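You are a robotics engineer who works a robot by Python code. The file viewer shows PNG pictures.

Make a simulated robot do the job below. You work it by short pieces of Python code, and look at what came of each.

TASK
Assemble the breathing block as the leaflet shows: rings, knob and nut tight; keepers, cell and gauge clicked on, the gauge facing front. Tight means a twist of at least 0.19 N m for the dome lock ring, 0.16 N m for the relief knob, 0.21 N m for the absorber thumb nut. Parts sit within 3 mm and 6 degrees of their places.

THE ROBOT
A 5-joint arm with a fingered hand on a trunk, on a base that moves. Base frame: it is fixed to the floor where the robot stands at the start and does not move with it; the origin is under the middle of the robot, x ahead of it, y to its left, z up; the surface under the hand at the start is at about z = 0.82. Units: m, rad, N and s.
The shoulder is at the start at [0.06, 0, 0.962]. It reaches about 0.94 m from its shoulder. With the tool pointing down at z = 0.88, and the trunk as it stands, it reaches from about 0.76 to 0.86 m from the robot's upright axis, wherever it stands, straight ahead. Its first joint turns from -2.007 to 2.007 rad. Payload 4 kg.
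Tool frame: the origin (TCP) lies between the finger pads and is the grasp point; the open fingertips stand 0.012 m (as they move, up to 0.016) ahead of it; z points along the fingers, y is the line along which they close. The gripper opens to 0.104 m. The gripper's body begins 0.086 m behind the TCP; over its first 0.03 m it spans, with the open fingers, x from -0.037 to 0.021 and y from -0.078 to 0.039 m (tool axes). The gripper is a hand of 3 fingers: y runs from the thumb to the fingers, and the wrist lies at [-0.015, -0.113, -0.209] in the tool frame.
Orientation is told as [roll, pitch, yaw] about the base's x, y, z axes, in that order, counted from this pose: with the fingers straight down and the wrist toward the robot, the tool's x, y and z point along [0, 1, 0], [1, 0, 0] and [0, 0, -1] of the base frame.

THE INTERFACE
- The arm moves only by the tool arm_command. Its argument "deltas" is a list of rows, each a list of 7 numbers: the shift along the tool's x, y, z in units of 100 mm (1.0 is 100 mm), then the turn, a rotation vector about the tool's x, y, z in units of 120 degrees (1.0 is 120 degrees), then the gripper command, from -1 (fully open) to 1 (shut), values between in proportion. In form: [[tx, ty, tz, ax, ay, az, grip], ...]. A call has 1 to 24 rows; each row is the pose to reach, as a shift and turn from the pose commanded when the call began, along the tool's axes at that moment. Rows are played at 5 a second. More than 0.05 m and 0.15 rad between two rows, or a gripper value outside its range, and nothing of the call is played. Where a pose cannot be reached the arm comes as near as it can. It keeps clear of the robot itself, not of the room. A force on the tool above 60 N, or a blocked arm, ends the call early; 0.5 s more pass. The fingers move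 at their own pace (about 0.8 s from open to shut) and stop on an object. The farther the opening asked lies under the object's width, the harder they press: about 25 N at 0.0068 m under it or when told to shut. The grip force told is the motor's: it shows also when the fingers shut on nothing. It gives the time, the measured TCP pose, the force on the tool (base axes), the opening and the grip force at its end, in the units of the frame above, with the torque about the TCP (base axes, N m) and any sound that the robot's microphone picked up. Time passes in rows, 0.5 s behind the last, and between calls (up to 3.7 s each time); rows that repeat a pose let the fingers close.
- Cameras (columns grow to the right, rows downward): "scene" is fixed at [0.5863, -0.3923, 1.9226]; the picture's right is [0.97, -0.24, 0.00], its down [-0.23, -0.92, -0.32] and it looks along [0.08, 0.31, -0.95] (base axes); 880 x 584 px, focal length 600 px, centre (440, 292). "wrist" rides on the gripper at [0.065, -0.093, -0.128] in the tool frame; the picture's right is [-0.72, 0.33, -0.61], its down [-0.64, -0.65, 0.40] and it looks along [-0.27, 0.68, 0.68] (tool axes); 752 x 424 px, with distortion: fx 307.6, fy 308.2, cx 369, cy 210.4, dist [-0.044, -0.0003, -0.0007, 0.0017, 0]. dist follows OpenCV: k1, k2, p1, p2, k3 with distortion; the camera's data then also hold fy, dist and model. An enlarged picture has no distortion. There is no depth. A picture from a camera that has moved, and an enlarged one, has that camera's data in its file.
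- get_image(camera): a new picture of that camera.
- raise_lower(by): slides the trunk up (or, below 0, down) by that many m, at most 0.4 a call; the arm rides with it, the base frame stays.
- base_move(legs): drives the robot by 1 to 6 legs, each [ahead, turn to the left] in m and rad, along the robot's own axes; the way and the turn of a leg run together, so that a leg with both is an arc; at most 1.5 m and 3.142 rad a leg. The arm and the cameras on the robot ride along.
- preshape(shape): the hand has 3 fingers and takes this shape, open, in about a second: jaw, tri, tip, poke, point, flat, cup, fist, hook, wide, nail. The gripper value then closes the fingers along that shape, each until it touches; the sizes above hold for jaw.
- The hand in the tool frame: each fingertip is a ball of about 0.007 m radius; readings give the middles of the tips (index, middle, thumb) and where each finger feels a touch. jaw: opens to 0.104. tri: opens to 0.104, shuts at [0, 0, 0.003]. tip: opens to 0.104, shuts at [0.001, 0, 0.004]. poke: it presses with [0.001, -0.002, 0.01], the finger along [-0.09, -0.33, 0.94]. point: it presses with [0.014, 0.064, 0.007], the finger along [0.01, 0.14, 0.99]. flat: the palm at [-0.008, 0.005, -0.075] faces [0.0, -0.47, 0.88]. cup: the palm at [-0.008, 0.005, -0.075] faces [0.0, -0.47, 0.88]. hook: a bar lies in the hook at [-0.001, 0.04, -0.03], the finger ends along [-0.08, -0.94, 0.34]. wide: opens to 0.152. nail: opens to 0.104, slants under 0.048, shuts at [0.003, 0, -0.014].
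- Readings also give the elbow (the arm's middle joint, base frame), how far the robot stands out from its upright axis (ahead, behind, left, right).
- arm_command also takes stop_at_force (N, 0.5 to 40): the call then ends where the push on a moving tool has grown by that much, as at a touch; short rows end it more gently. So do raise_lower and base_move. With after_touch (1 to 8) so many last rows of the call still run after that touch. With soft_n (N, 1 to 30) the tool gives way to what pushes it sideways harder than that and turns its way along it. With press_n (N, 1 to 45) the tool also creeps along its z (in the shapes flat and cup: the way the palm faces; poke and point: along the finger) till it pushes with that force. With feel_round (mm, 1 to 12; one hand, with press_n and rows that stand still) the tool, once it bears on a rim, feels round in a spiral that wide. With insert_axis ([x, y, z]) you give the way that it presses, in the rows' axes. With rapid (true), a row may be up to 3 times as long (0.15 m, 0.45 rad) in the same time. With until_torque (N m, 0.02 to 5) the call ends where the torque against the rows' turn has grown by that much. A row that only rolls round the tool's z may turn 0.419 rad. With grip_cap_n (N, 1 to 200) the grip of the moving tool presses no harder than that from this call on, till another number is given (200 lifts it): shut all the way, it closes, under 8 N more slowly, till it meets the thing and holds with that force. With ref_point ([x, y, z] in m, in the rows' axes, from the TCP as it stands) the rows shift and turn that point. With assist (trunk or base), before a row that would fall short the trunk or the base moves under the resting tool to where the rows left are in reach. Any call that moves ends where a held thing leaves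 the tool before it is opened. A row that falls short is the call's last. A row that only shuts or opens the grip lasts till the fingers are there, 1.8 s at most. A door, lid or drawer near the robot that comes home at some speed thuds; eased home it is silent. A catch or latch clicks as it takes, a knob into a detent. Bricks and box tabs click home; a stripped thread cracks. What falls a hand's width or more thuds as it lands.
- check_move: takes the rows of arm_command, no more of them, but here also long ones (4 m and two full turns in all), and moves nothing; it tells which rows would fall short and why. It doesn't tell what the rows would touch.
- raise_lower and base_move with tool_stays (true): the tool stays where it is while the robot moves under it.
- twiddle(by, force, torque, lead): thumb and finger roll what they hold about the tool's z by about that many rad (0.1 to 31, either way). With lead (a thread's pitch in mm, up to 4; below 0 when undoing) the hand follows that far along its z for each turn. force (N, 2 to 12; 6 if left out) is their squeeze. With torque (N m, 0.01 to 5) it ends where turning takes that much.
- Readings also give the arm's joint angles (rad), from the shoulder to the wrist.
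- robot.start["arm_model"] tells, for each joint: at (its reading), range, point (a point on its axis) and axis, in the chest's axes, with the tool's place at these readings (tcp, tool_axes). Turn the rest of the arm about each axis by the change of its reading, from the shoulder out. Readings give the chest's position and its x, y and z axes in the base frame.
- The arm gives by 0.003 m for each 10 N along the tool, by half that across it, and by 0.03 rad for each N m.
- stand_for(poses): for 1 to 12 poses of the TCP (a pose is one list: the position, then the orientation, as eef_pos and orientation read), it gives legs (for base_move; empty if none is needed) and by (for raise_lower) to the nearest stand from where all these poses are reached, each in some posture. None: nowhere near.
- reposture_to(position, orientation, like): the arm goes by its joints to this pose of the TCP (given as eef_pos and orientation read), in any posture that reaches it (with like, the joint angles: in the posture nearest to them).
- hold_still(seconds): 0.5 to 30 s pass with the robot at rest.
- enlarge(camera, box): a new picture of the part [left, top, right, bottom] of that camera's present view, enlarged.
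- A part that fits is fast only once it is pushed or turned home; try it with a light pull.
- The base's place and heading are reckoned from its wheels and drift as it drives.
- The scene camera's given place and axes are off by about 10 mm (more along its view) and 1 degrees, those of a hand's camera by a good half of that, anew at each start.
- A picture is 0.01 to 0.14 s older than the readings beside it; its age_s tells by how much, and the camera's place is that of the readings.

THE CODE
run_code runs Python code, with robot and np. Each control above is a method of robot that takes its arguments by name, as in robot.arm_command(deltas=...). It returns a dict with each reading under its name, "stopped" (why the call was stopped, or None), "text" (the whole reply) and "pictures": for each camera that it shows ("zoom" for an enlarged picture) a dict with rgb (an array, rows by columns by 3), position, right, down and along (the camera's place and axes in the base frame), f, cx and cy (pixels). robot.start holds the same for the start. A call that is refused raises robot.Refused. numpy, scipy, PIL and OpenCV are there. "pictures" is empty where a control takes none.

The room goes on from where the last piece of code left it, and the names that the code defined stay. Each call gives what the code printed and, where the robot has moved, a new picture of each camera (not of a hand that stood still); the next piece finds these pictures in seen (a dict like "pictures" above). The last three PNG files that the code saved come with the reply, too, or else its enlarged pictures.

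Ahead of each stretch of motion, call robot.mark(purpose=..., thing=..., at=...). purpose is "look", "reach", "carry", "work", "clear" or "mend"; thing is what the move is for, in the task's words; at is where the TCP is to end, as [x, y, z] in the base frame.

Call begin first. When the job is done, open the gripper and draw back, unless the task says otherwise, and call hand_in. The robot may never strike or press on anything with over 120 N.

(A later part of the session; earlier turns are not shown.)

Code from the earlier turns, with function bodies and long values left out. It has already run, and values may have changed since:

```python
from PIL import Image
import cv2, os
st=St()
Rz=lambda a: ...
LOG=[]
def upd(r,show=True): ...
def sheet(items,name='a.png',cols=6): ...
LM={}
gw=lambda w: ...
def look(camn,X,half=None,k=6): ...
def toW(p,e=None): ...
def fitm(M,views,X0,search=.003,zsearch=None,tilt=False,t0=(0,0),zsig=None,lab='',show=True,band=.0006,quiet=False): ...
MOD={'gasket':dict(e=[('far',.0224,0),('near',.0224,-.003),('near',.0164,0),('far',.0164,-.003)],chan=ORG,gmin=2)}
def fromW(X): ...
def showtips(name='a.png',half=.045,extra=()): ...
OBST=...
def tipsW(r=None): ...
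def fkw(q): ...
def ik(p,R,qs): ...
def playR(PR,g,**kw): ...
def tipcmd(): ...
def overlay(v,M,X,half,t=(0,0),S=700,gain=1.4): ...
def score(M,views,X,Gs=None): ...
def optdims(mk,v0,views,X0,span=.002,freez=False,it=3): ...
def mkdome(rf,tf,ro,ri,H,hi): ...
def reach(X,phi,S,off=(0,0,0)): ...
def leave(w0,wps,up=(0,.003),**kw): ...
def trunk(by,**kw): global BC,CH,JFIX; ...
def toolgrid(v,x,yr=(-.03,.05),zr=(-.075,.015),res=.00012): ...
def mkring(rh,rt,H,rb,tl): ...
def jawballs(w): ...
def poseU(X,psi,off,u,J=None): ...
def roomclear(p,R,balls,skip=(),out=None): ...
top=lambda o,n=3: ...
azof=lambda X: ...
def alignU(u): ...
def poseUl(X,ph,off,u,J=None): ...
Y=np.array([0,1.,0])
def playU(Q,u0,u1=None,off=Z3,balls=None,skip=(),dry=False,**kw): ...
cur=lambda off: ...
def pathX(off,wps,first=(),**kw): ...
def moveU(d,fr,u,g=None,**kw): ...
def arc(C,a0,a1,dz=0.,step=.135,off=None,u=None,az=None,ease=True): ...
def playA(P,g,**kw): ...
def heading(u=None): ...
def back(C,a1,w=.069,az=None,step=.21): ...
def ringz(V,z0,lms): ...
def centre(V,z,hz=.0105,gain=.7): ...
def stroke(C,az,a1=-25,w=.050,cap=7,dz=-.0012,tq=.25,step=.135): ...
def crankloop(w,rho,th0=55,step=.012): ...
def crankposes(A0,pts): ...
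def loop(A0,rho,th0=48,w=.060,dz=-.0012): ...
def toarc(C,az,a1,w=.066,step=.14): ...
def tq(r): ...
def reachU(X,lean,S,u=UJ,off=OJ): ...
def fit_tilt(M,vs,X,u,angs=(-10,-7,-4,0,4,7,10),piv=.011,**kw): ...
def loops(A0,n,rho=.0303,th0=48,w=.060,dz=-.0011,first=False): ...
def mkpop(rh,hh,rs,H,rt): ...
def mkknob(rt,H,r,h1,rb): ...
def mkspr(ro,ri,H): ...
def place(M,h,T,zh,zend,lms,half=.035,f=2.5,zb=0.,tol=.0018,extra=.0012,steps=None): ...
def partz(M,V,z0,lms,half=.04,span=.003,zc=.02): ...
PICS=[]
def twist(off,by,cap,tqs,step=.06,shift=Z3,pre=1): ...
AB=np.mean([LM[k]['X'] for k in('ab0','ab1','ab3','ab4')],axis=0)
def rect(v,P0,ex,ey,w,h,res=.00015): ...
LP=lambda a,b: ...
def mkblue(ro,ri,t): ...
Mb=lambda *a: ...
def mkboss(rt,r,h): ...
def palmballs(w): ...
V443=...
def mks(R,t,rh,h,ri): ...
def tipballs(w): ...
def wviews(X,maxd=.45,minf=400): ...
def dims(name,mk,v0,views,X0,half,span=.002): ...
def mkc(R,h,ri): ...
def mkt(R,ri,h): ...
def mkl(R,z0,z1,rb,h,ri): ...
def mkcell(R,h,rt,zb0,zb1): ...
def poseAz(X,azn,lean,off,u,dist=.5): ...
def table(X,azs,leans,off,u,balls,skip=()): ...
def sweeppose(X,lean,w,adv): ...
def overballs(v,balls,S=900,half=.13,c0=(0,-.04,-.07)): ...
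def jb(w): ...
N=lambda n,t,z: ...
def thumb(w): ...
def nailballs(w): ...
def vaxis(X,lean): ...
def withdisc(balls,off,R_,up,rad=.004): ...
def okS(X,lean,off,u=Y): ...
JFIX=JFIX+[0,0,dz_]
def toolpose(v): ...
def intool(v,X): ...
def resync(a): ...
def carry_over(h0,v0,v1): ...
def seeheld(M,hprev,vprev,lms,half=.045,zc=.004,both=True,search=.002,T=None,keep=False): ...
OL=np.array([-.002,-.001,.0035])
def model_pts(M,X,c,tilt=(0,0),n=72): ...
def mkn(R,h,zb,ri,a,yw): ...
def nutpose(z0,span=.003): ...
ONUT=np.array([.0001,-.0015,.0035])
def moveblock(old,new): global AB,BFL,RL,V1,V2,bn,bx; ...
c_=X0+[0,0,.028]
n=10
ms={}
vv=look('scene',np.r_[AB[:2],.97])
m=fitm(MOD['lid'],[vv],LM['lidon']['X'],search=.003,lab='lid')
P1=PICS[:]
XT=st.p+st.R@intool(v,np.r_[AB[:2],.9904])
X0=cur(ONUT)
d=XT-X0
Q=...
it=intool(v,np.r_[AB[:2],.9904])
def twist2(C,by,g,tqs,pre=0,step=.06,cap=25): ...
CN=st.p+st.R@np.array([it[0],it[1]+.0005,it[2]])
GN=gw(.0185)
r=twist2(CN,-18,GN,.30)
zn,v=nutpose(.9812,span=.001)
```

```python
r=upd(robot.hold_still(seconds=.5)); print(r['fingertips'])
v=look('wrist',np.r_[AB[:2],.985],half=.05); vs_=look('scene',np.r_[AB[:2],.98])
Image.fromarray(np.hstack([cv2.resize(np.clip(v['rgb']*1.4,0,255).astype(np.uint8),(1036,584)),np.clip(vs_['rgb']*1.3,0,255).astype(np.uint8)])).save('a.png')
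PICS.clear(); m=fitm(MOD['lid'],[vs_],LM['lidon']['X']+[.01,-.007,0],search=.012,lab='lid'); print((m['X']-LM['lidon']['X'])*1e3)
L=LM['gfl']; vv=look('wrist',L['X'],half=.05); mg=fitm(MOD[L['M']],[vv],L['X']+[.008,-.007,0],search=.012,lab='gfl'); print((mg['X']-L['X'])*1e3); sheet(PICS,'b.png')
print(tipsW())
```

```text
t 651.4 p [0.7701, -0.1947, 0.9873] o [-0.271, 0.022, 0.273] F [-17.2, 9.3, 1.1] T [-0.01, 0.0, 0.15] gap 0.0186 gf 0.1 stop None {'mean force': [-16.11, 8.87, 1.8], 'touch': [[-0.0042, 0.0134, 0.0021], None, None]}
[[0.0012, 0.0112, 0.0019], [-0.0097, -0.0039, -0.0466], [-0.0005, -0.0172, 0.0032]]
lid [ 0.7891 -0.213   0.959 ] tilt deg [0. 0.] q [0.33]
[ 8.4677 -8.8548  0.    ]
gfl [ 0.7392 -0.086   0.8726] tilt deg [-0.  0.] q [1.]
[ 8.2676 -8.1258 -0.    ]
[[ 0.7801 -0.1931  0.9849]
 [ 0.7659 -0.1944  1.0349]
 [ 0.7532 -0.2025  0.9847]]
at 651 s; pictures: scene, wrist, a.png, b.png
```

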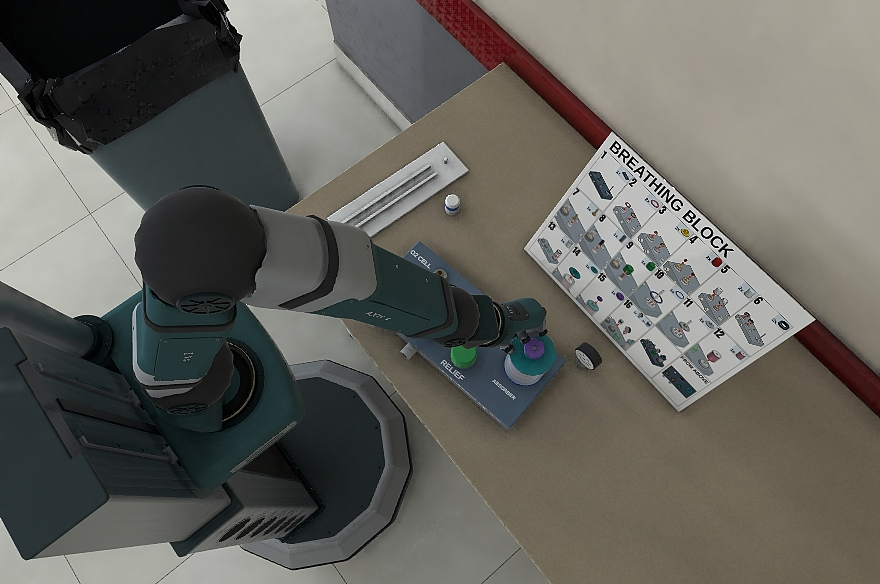

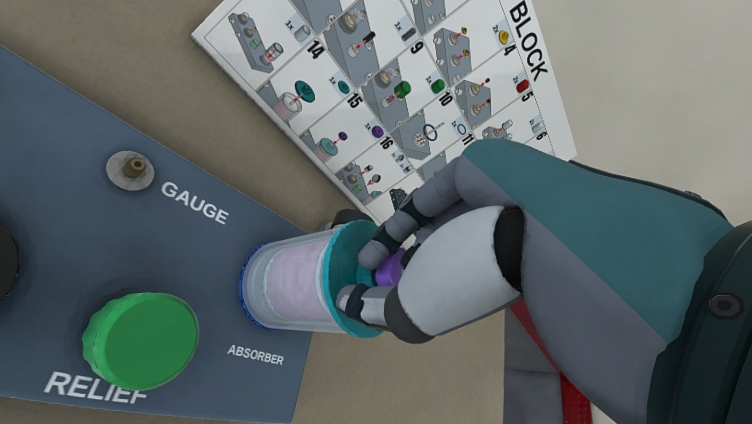

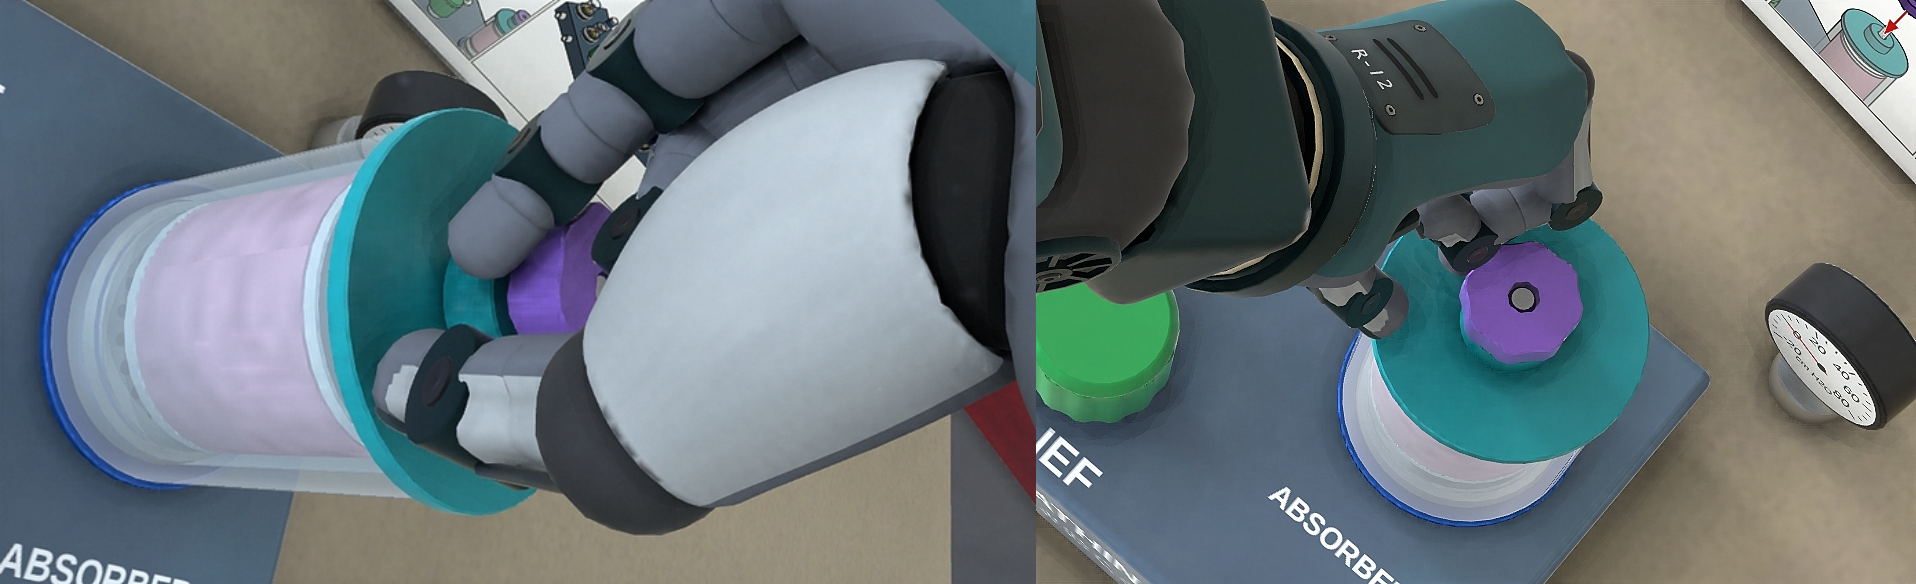

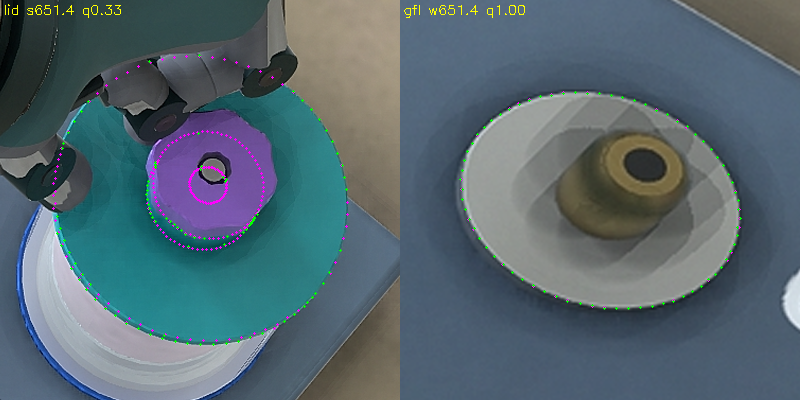

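```python
st.p=st.pm.copy(); st.R=fkw(ik(st.pm,st.Rm,st.r['joint angles']))[1]; st.phi=-.271; f_=np.array([-.876,.482,0]); X0=cur(ONUT)
robot.mark(purpose='mend',thing='absorber thumb nut',at=[float(x) for x in st.p+f_*.008+[0,0,.04]])
Q=[(X0+f_*a+[0,0,z],st.phi,GN) for a,z in((.003,0),(.007,.001),(.009,.008),(.009,.022),(.006,.038))]
r=playU(Q,Y,off=ONUT,grip_cap_n=6)
for r_ in LOG:
    if r_['t']>200 and r_['t']<440 and abs(r_['torque'][2])>.11: print(r_['t'],r_['shape'],'T',r_['torque'],'F',r_['force'],'gap',r_['finger_gap'],'gf',r_['gripper_force'],np.round(np.degrees(r_['orientation'])),r_['fingertips'],r_.get('touch'))
```

```text
t 652.9 p [0.7719, -0.1955, 1.026] o [-0.277, -0.01, 0.271] F [-0.2, 0.0, -0.8] T [0.01, 0.0, -0.02] gap 0.0173 gf 0.1 stop None {"joints allow a turn about the tool's z of": [0.0, 0.0]}
   read-cmd mm [ 7.1 -3.7  0.7]
   touch None 
268.1 jaw T [0.03, -0.01, 0.14] F [2.7, 3.2, -0.6] gap 0.0609 gf 0.2 [-0. -0. 27.] [[0.0057, 0.0382, 0.0037], [-0.0112, 0.0398, 0.0031], [-0.0005, -0.0387, 0.003]] [[0.0032, 0.0328, 0.0039], [-0.01, 0.0345, 0.003], None]
271.6 jaw T [0.03, 0.0, 0.12] F [3.8, 3.6, -0.6] gap 0.0618 gf 0.0 [-0. -0. 28.] [[0.0057, 0.0382, 0.0037], [-0.0112, 0.0398, 0.0031], [-0.0005, -0.0387, 0.003]] [[0.0053, 0.0321, 0.0037], [-0.0105, 0.0354, 0.0042], None]
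281.7 jaw T [-0.01, -0.11, 0.53] F [2.2, -1.6, -0.4] gap 0.0491 gf 12.0 [16.  0.  3.] [[0.0078, 0.0317, 0.004], [-0.0106, 0.0329, 0.0041], [-0.0034, -0.0341, 0.0031]] [[0.0052, 0.0273, 0.0044], [-0.0102, 0.0271, 0.0041], [-0.0016, -0.0286, 0.0025]]
326.2 jaw T [0.02, -0.03, 0.15] F [3.3, 4.6, 0.3] gap 0.061 gf 0.2 [ 0. -0. 12.] [[0.0068, 0.0373, 0.004], [-0.0107, 0.04, 0.0035], [0.0, -0.0372, 0.0027]] [[0.0032, 0.0336, 0.0042], [-0.011, 0.0352, 0.0043], None]
330.6 jaw T [-0.07, -0.1, 0.28] F [2.6, -6.6, 1.2] gap 0.0497 gf 10.7 [-5. -1. 18.] [[0.0058, 0.0308, 0.0037], [-0.0116, 0.0298, 0.0028], [-0.0023, -0.0343, 0.0031]] [[0.0033, 0.0273, 0.0037], [-0.0107, 0.0256, 0.0034], [-0.002, -0.0299, 0.003]]
332.0 jaw T [-0.02, -0.1, 0.33] F [2.1, 2.2, 1.2] gap 0.0486 gf 10.8 [ 1. -1.  9.] [[0.0058, 0.0308, 0.0037], [-0.0116, 0.0298, 0.0028], [0.003, -0.0356, 0.0031]] [[0.0036, 0.0267, 0.0039], [-0.0111, 0.0243, 0.0034], [0.0014, -0.0284, 0.003]]
436.9 tip T [-0.05, 0.04, 0.29] F [-0.2, -5.9, -1.2] gap 0.0352 gf 13.9 [  8.  -0. -13.] [[0.0006, 0.0235, 0.004], [-0.0078, -0.002, -0.0592], [-0.0047, -0.0306, 0.0029]] [[0.0002, 0.0208, 0.004], None, [-0.005, -0.0254, 0.0034]]
at 653 s; pictures: scene, wrist
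```

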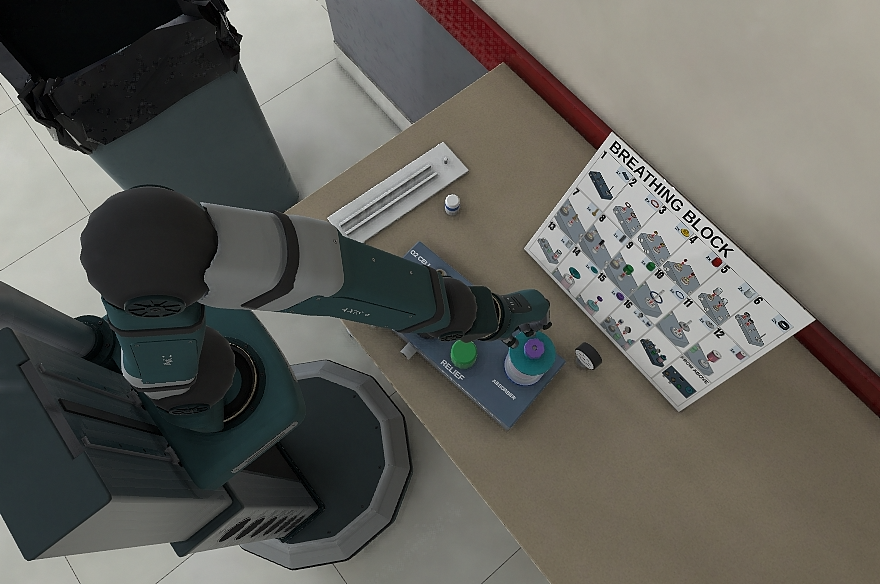

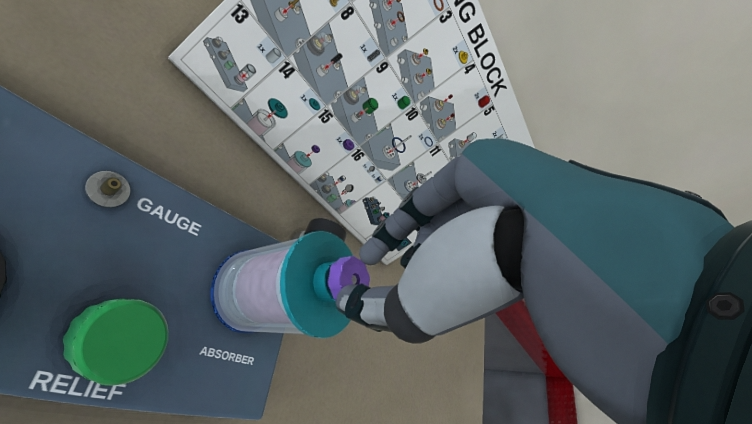

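```python
st.p=st.pm.copy(); st.R=fkw(ik(st.pm,st.Rm,st.r['joint angles']))[1]; st.phi=-.277
PICS.clear(); vl=look('scene',np.r_[AB[:2],.97]); ml=fitm(MOD['lid'],[vl],np.array([.7891,-.213,.959]),search=.003,lab='lid')
mk0=fitm(MOD['knob'],[V443['knob']],np.r_[OBST['relief'][0][:2]+[.003,.005],.8832],search=.008,lab='knob before')
vk=look('scene',OBST['relief'][0]); mk1=fitm(MOD['knob'],[vk],mk0['X']+[.005,-.013,0],search=.008,lab='knob now')
o_=np.array([[.7858,-.1982],mk0['X'][:2]]); n_=np.array([ml['X'][:2],mk1['X'][:2]])
a=np.arctan2(*(n_[1]-n_[0])[::-1])-np.arctan2(*(o_[1]-o_[0])[::-1]); print('turned in all',np.degrees(a),np.linalg.norm(o_[1]-o_[0]),np.linalg.norm(n_[1]-n_[0]))
P0=np.array([[.67868,.00446],[.73279,-.07334]]); new=(P0-o_.mean(0))@Rz(a)[:2,:2].T+n_.mean(0); print(new)
moveblock(np.array([LM[k]['X'][:2] for k in('cellfl','gfl')]),new); P1=PICS[:]
zn,v=nutpose(.9812,span=.001); sheet(P1+PICS,'a.png')
```

```text
lid [ 0.7891 -0.2129  0.959 ] tilt deg [ 0. -0.] q [0.35]
knob before [ 0.683  -0.1588  0.8832] tilt deg [-0. -0.] q [0.6]
knob now [ 0.6872 -0.1697  0.8832] tilt deg [-0. -0.] q [0.54]
turned in all -2.001021173376381 0.11015146559172992 0.11060891361173625
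[[ 0.6889 -0.0065]
 [ 0.7402 -0.0862]]
block turned -0.5052577426565336 AB [ 0.7887 -0.2129  0.8798] bn heading 33.07727190157238
reg [ 1.  -1.4  0.1 -0.3 -0.1 -0.2] [('gport', np.float64(0.08)), ('gfl', np.float64(0.06))]
  true-cmd mm [ 1.  -1.4  0.1]
nut [ 0.789  -0.2127  0.9814] tilt deg [-0.3 -0.3] q [0.72]
lobe yaw 12.0 bottom z on the axis 0.9815 in tool [-6.7 12.8 48.4]
at 653 s; pictures: a.png
```

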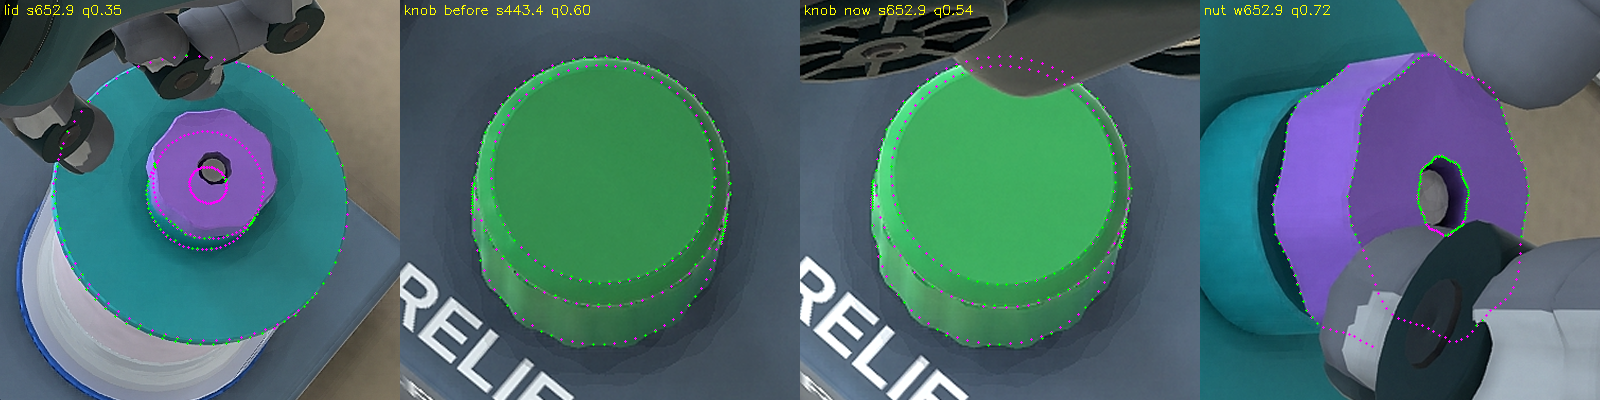

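```python
from PIL import Image
a=robot.get_image(camera='scene')['pictures']['scene']; b=robot.get_image(camera='wrist')['pictures']['wrist']
Image.fromarray(np.asarray(a['rgb']).astype(np.uint8)).save('s.png'); Image.fromarray(np.asarray(b['rgb']).astype(np.uint8)).resize((1504,848)).save('w.png')
```

```text
at 653 s; pictures: s.png, w.png
```

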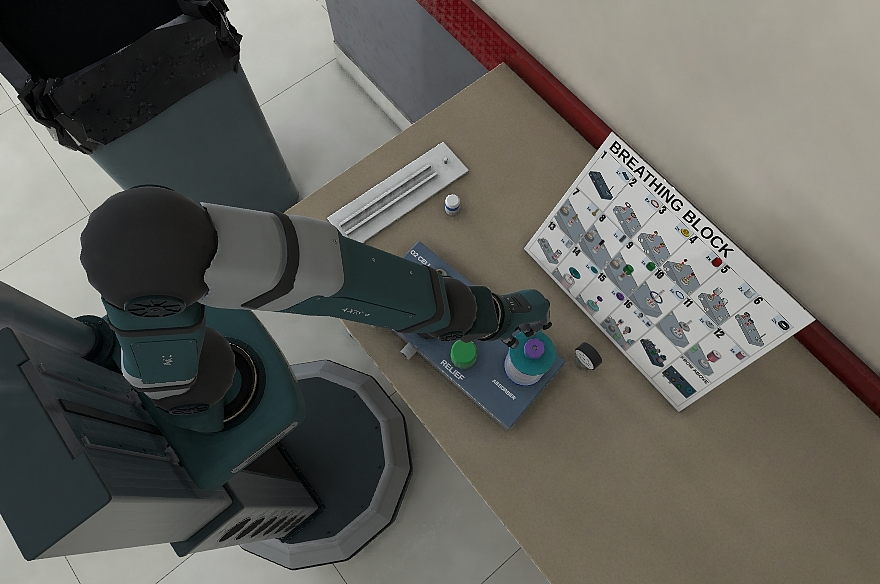

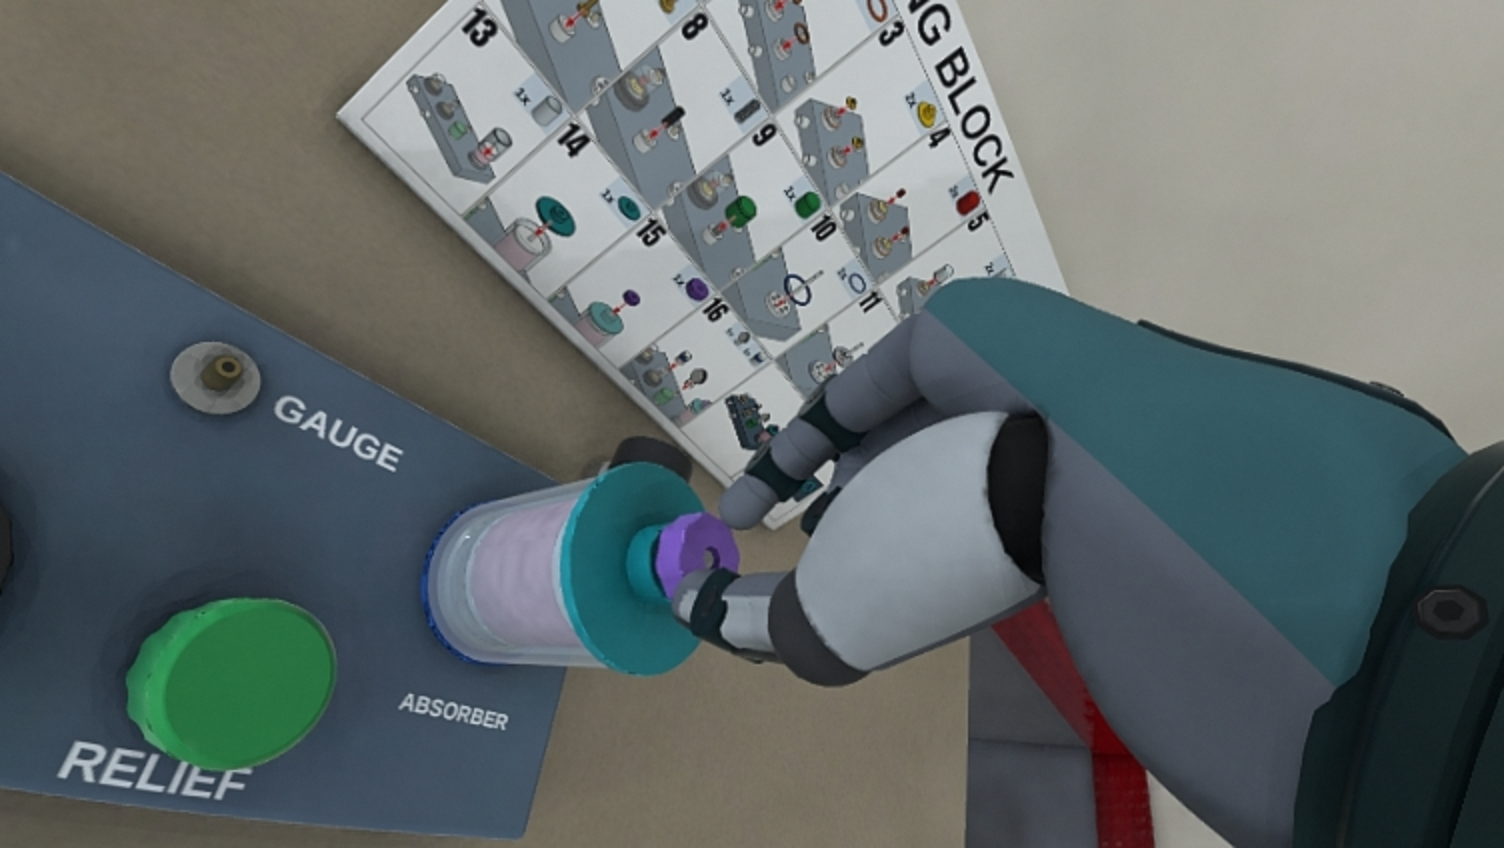

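```python
ONUT=OL.copy()
Cw=np.r_[AB[:2],.9912]; C=np.array(fromW(Cw)).reshape(3); print(C)
robot.mark(purpose='reach',thing='absorber thumb nut',at=list(map(float,Cw)))
r=upd(robot.preshape(shape='jaw')); st.g=-1.
print(r['fingertips'])
for l in(-12,-10,-6,0,8,12):
    p,R,psi=poseUl(C,np.radians(l),OL,Y); print(l,np.degrees(psi),top(roomclear(p,R,jb(.04),('rod',)),3))
Q=pathX(OL,[(C+[0,0,.018],-10,gw(.05)),(C,-10,gw(.044))],vmax=.02)
for q in Q: print(np.round(q[0],4),round(np.degrees(q[1]),1),round(q[2],2))
```

```text
[ 0.7894 -0.2108  0.9912]
t 653.8 p [0.7719, -0.1956, 1.0259] o [-0.277, -0.01, 0.271] F [-0.5, 0.1, 0.9] T [0.03, 0.01, 0.01] gap 0.0948 gf 0.0 stop None {}
[[0.0059, 0.055, 0.0049], [-0.0124, 0.0524, 0.0043], [0.0, -0.0575, 0.0023]]
-12 9.378388962739534 [(0.008, 'lidboss', 'ttip'), (0.012, 'lidon', 'itip'), (0.018, 'tubeon', 'itip')]
-10 6.6660002232929925 [(0.008, 'lidboss', 'ttip'), (0.012, 'lidon', 'itip'), (0.018, 'tubeon', 'itip')]
-6 1.0455823710686554 [(0.008, 'lidboss', 'ttip'), (0.013, 'lidon', 'itip'), (0.019, 'tubeon', 'itip')]
0 -7.665445339208577 [(0.008, 'lidboss', 'ttip'), (0.014, 'lidon', 'ttip'), (0.02, 'tubeon', 'ttip')]
8 -19.133498860777415 [(0.008, 'lidboss', 'ttip'), (0.012, 'lidon', 'mtip'), (0.018, 'tubeon', 'mtip')]
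12 -24.531356826034795 [(0.009, 'lidboss', 'ttip'), (0.012, 'lidon', 'mtip'), (0.018, 'tubeon', 'mtip')]
[ 0.7751 -0.2009  1.0205] -14.7 -0.8
[ 0.782  -0.2057  1.0148] -12.5 -0.4
[ 0.7884 -0.2101  1.0058] -10.3 0.01
[ 0.7894 -0.2108  0.9961] -10.0 0.12
[ 0.7894 -0.2108  0.9912] -10.0 0.15
at 654 s; pictures: scene, wrist
```

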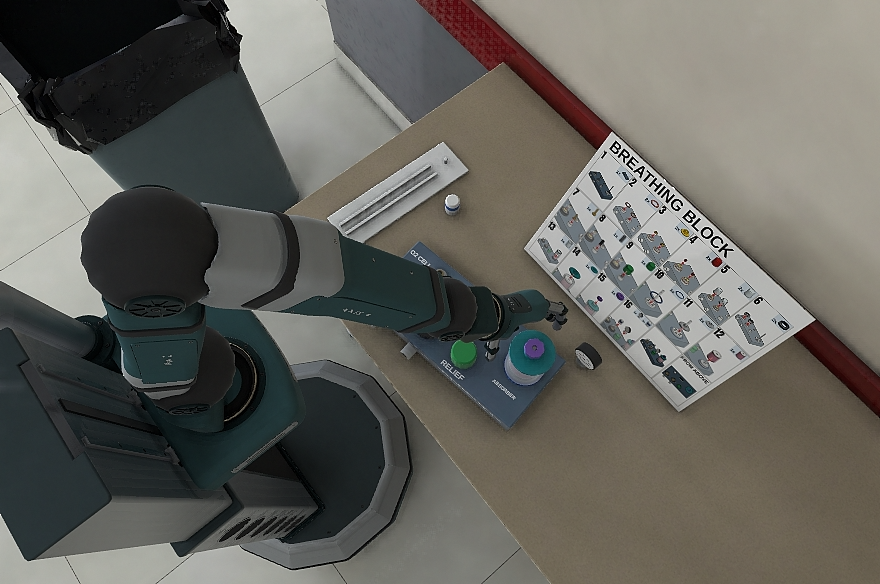

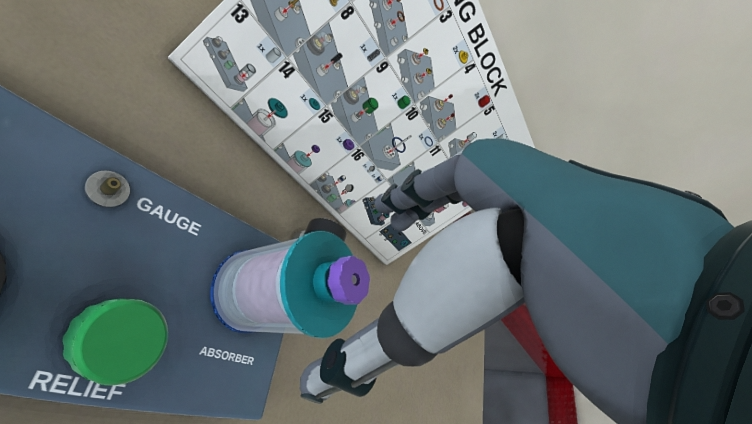

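```python
z,v=nutpose(.9812,.001)
r=playU(Q,Y,off=OL,balls=jb,skip=('rod',),stop_at_force=4)
z,v=nutpose(.9812,.001)
print('nut axis at pinch height in tool',np.round(intool(v,np.r_[AB[:2],.9912])*1e3,1),r['fingertips'],r['finger_gap'])
_=showtips()
```

```text
reg [ 1.1 -1.5  0.1 -0.5 -0.2 -0.2] [('gport', np.float64(0.06)), ('gfl', np.float64(0.06))]
  true-cmd mm [ 1.1 -1.6 -0. ]
nut [ 0.7886 -0.2124  0.9819] tilt deg [-0.1 -0.4] q [0.93]
lobe yaw 13.5 bottom z on the axis 0.9816 in tool [-6.3 12.5 47.7]
5 rows, clear [(0.01, 'lidboss', 'ttip'), (0.012, 'lidon', 'itip'), (0.018, 'tubeon', 'itip'), (0.029, 'carton', 'itip')]
t 660.1 p [0.7882, -0.2084, 0.9944] o [-0.174, 0.004, 0.116] F [0.4, -0.4, 0.9] T [-0.02, -0.03, 0.05] gap 0.0439 gf 0.1 stop None {"joints allow a turn about the tool's z of": [0.0, 0.0]}
   read-cmd mm [-1.9 -0.3  0.1]
   touch None 
reg [ 1.1 -1.   0.  -0.3 -0.1 -0.2] [('gport', np.float64(0.06)), ('gfl', np.float64(0.06))]
  true-cmd mm [-0.8 -1.3  0.1]
nut [ 0.7888 -0.2125  0.9811] tilt deg [-0.2 -0.2] q [0.86]
lobe yaw 12.0 bottom z on the axis 0.9809 in tool [-0.1  0.1 12.7]
nut axis at pinch height in tool [-2.2 -0.2  2.8] [[0.0065, 0.0281, 0.0039], [-0.0105, 0.0292, 0.0037], [0.0011, -0.0298, 0.0026]] 0.0439
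at 660 s; pictures: scene, wrist, a.png
```

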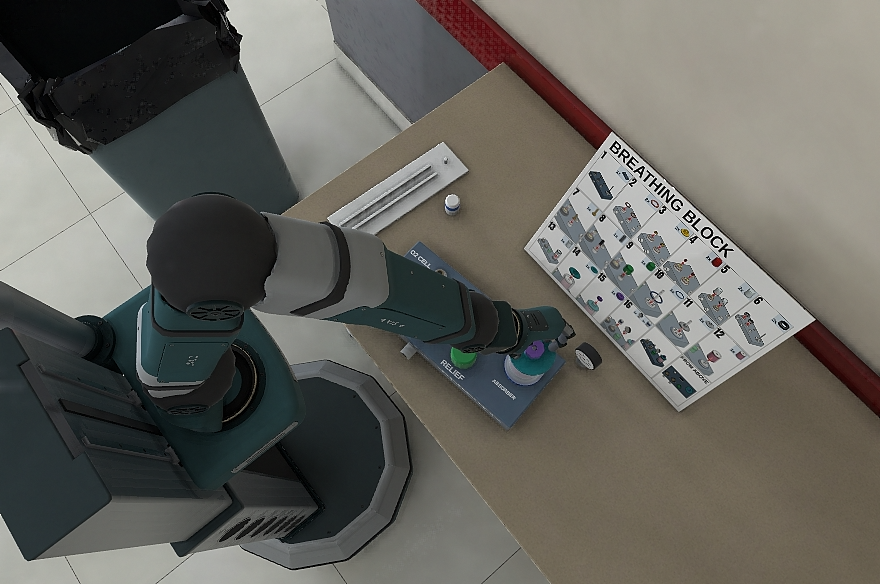

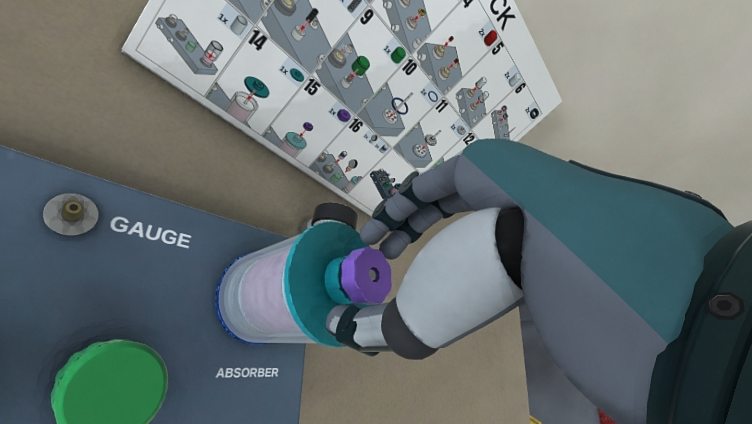

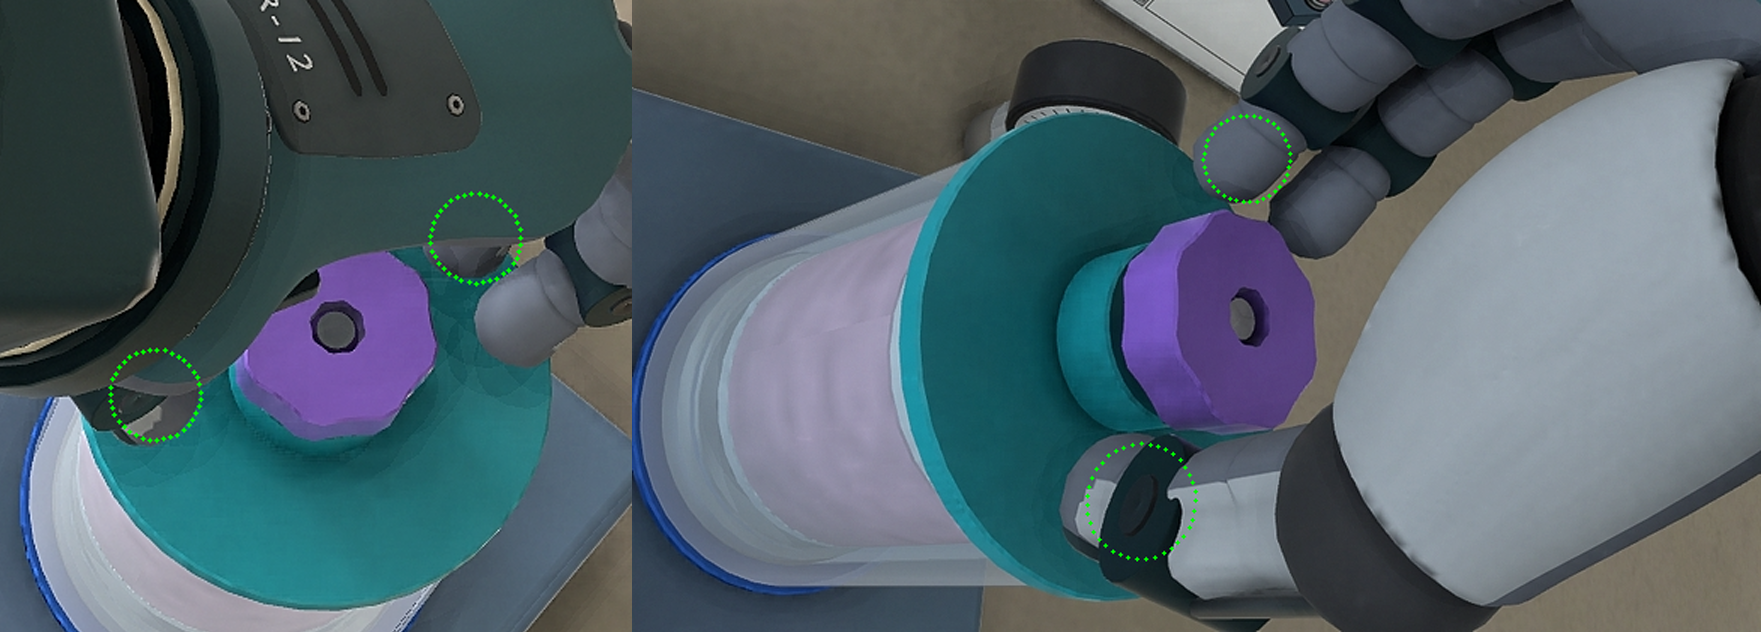

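```python
robot.mark(purpose='work',thing='absorber thumb nut',at=list(map(float,Cw)))
r=playR([(st.p,st.R)],1.,grip_cap_n=7)
print(r['fingertips'],r.get('touch'))
z,v=nutpose(.9812,.001)
print('nut axis at pinch height in tool',np.round(intool(v,np.r_[AB[:2],.9912])*1e3,1))
_=showtips()
```

```text
t 661.4 p [0.7881, -0.2085, 0.9943] o [-0.174, 0.004, 0.116] F [0.1, -0.5, 0.0] T [0.01, 0.0, 0.01] gap 0.0266 gf 4.3 stop None {'mean force': [-0.06, 0.08, 0.27], 'touch': [[0.0045, 0.0152, 0.0038], [-0.0072, 0.0152, 0.0031], [0.0004, -0.0149, 0.0029]], "joints allow a turn about the tool's z of": [0.0, 0.0]}
[[0.0058, 0.02, 0.0043], [-0.0106, 0.0202, 0.004], [0.0001, -0.0207, 0.0025]] [[0.0045, 0.0152, 0.0038], [-0.0072, 0.0152, 0.0031], [0.0004, -0.0149, 0.0029]]
reg [ 1.2 -0.9  0.  -0.2 -0.1 -0.3] [('gport', np.float64(0.07)), ('gfl', np.float64(0.06))]
  true-cmd mm [-0.8 -1.3  0. ]
nut [ 0.789  -0.2126  0.9806] tilt deg [-0.1 -0.4] q [0.75]
lobe yaw 12.0 bottom z on the axis 0.9807 in tool [-0.1  0.2 13. ]
nut axis at pinch height in tool [-2.2 -0.2  2.7]
at 661 s; pictures: scene, wrist, a.png
```

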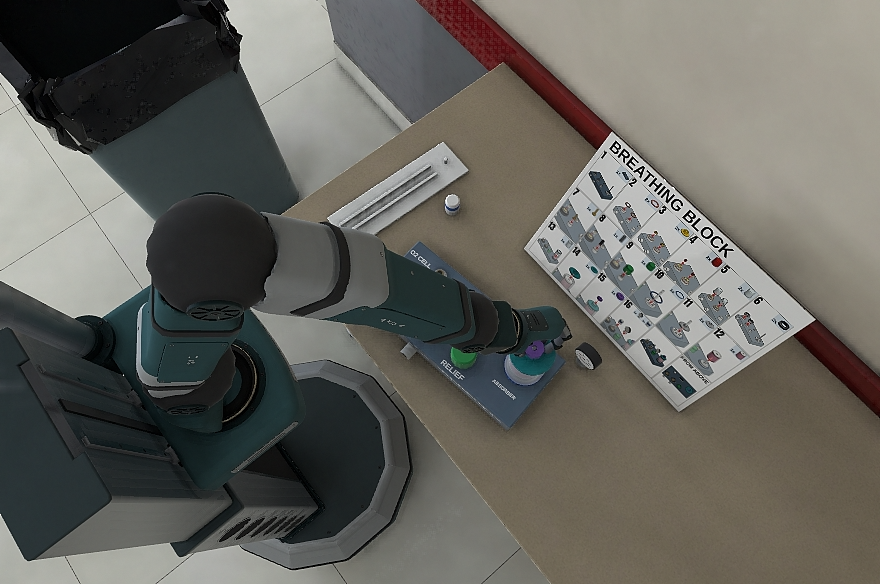

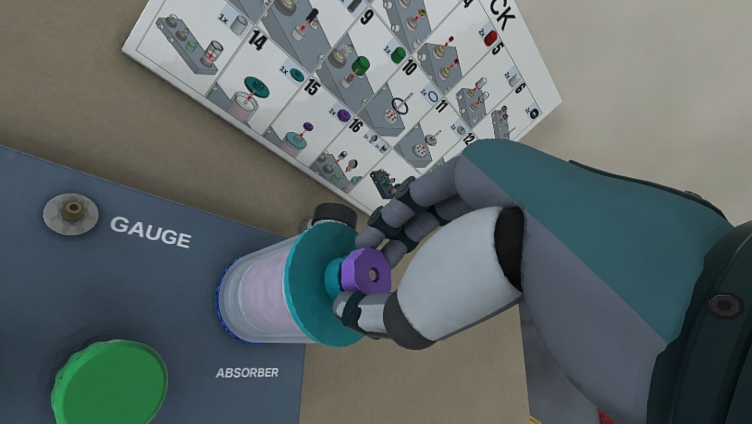

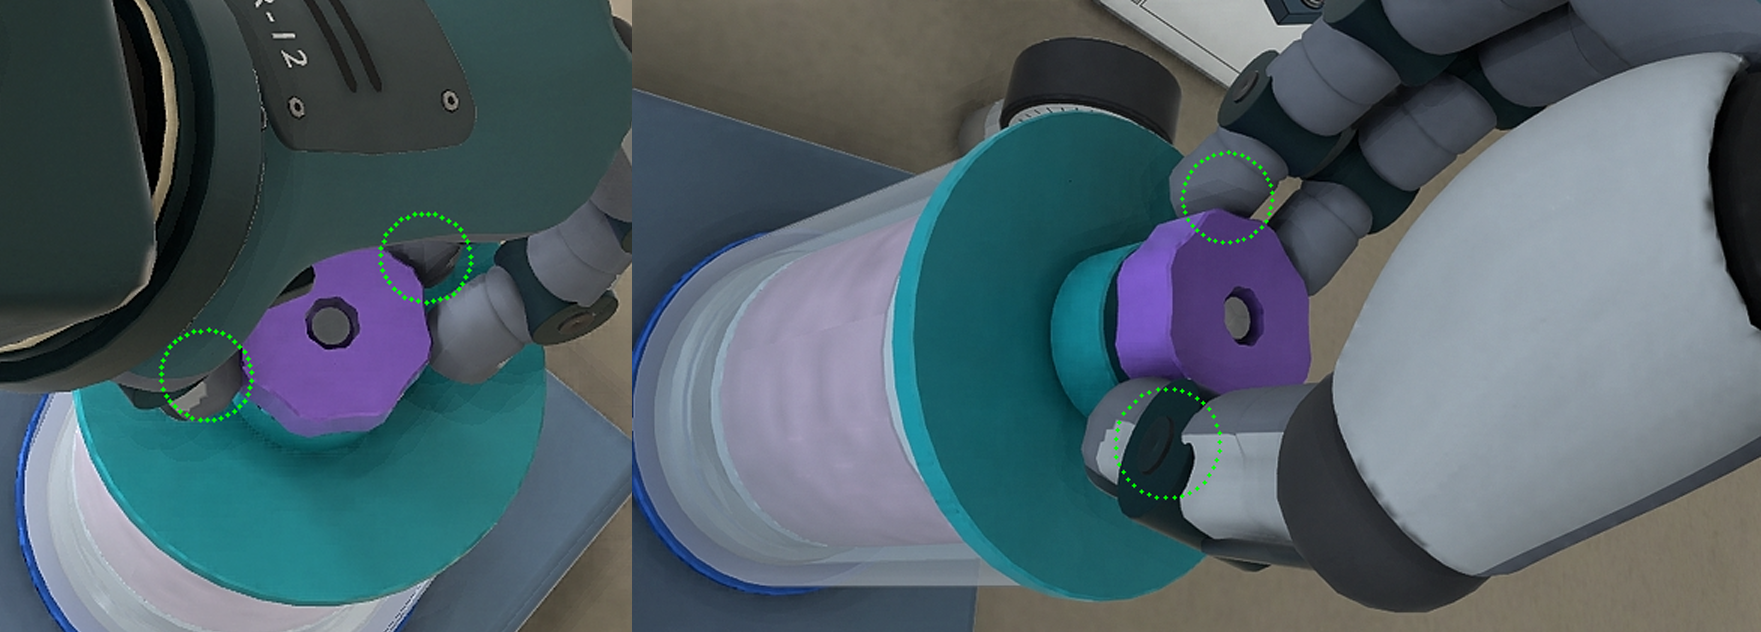

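```python
ONUT=np.array([-.0022,-.0002,.0033]); Cn=cur(ONUT)
def twist3(C,by,tqs,cap,pre=0,step=.06,f=8):
    az=np.arctan2(*(C-JFIX)[1::-1]); a0=heading(Y)-np.degrees(az); P=[poseU(C,az+np.radians(a0),ONUT,Y)]*pre+arc(C,a0,a0+by,az=az,step=step,off=ONUT,u=Y)
    r=playA(P,1.,grip_cap_n=cap,until_torque=tqs,stop_at_force=f); F=np.array(r['force']); T=np.array(r['torque'])
    print('   turned',round(heading(Y)-np.degrees(az)-a0,1),'torque about the axis',round(float(T[2]+np.cross(-st.Rm@ONUT,F)[2]),3),r['fingertips'],r.get('heard')); return r
r=twist3(Cn,-12,.28,14,pre=1)
z,v=nutpose(.9812,.001)
print('nut axis at pinch height in tool',np.round(intool(v,np.r_[AB[:2],.9912])*1e3,1))
_=showtips()
```

```text
t 663.0 p [0.7902, -0.2064, 0.9951] o [-0.027, 0.005, -0.089] F [-2.2, 1.6, -1.4] T [-0.03, 0.01, 0.21] gap 0.0233 gf 13.5 stop None {'touch': [[0.0045, 0.0139, 0.0034], [-0.0096, 0.015, 0.0038], [-0.0021, -0.0156, 0.0032]], "joints allow a turn about the tool's z of": [0.0, 0.0]}
   turned -12.0 torque about the axis 0.216 [[0.0057, 0.0183, 0.004], [-0.0114, 0.0191, 0.0036], [-0.0035, -0.0205, 0.0036]] None
reg [ 1.1  1.2  0.1  0.6 -0.1 -0.5] [('gport', np.float64(0.04)), ('gfl', np.float64(0.04))]
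  true-cmd mm [0.7 3.4 0.5]
nut [ 0.7887 -0.2127  0.9816] tilt deg [-0.3 -0.4] q [0.78]
lobe yaw 12.0 bottom z on the axis 0.9815 in tool [-2.9  0.1 12.8]
nut axis at pinch height in tool [-3.3  0.   3.3]
at 663 s; pictures: scene, wrist, a.png
```

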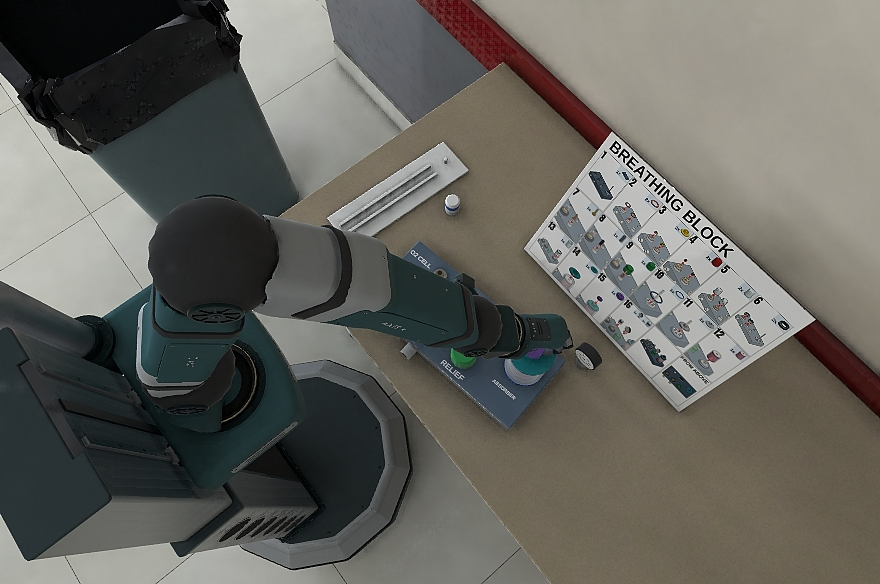

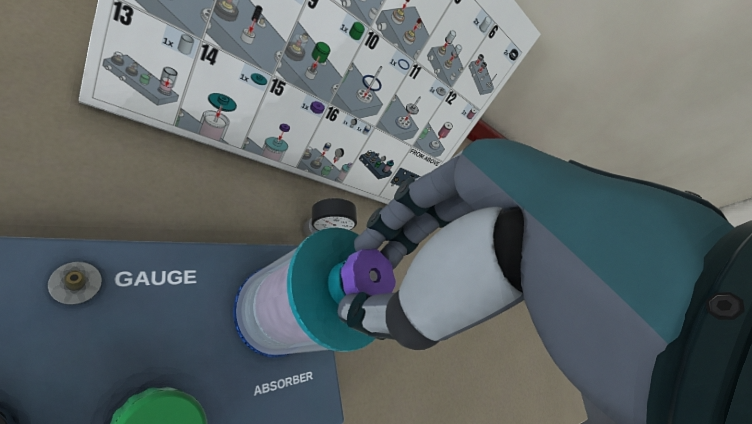

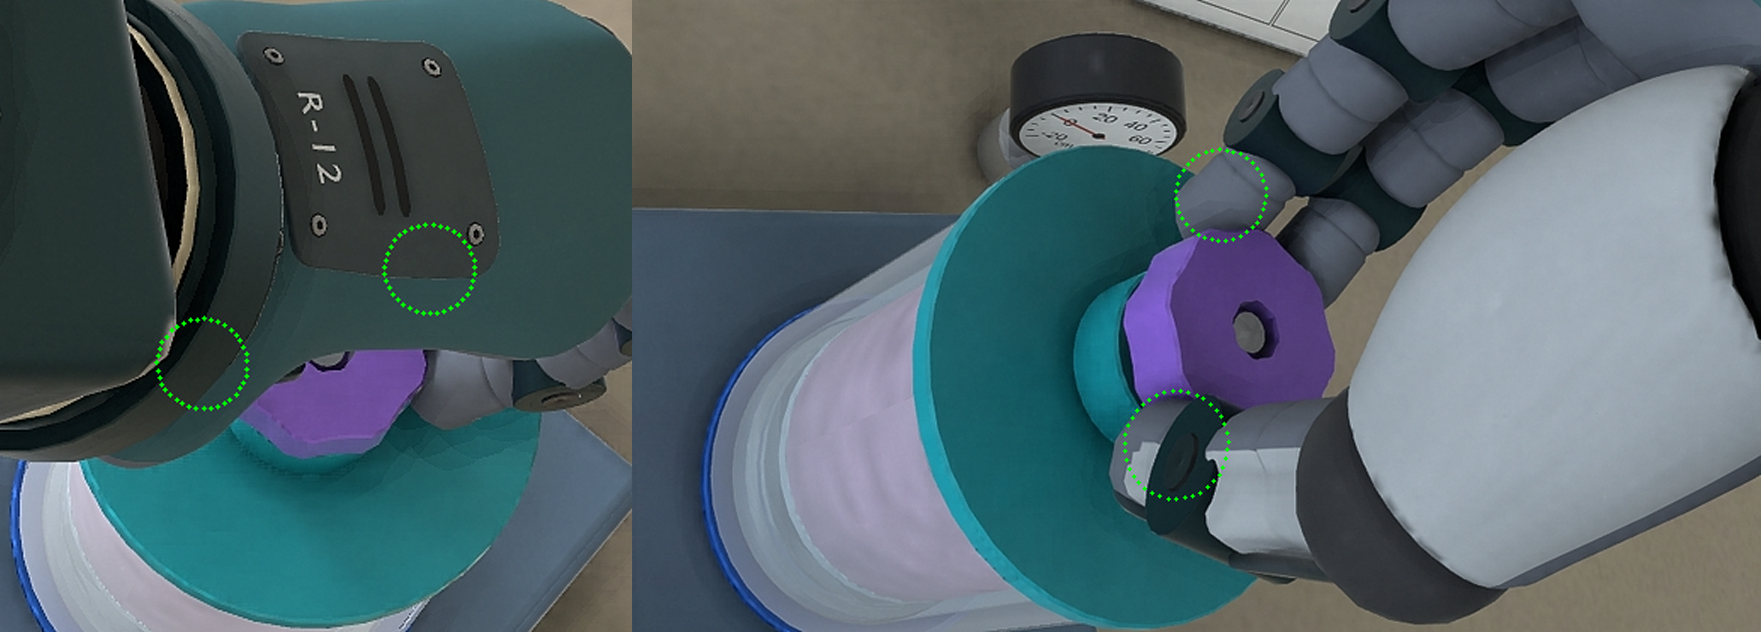

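```python
r=twist3(Cn,-6,.12,16)
z,v=nutpose(.9812,.001)
print('nut axis at pinch height in tool',np.round(intool(v,np.r_[AB[:2],.9912])*1e3,1))
_=showtips()
```

```text
t 663.9 p [0.7895, -0.2062, 0.9949] o [0.043, -0.001, -0.193] F [-2.0, 3.2, 0.5] T [-0.03, 0.0, 0.12] gap 0.0237 gf 16.7 stop None {'touch': [[0.0033, 0.0128, 0.0031], [-0.0089, 0.0152, 0.0033], [0.0004, -0.0135, 0.0029]], "joints allow a turn about the tool's z of": [0.0, 0.0]}
   turned -6.0 torque about the axis 0.126 [[0.0064, 0.0175, 0.003], [-0.0114, 0.0191, 0.0036], [0.0031, -0.0191, 0.0026]] None
reg [ 1.  -0.5  0.  -0.1 -0.1 -0.3] [('gport', np.float64(0.05)), ('gfl', np.float64(0.04))]
  true-cmd mm [-0.3  2.2  0.1]
nut [ 0.7887 -0.2127  0.9816] tilt deg [-0.2 -0.5] q [0.74]
lobe yaw 12.0 bottom z on the axis 0.9814 in tool [-4.9 -0.3 12.7]
nut axis at pinch height in tool [-4.6 -0.3  3.1]
at 664 s; pictures: scene, wrist, a.png
```

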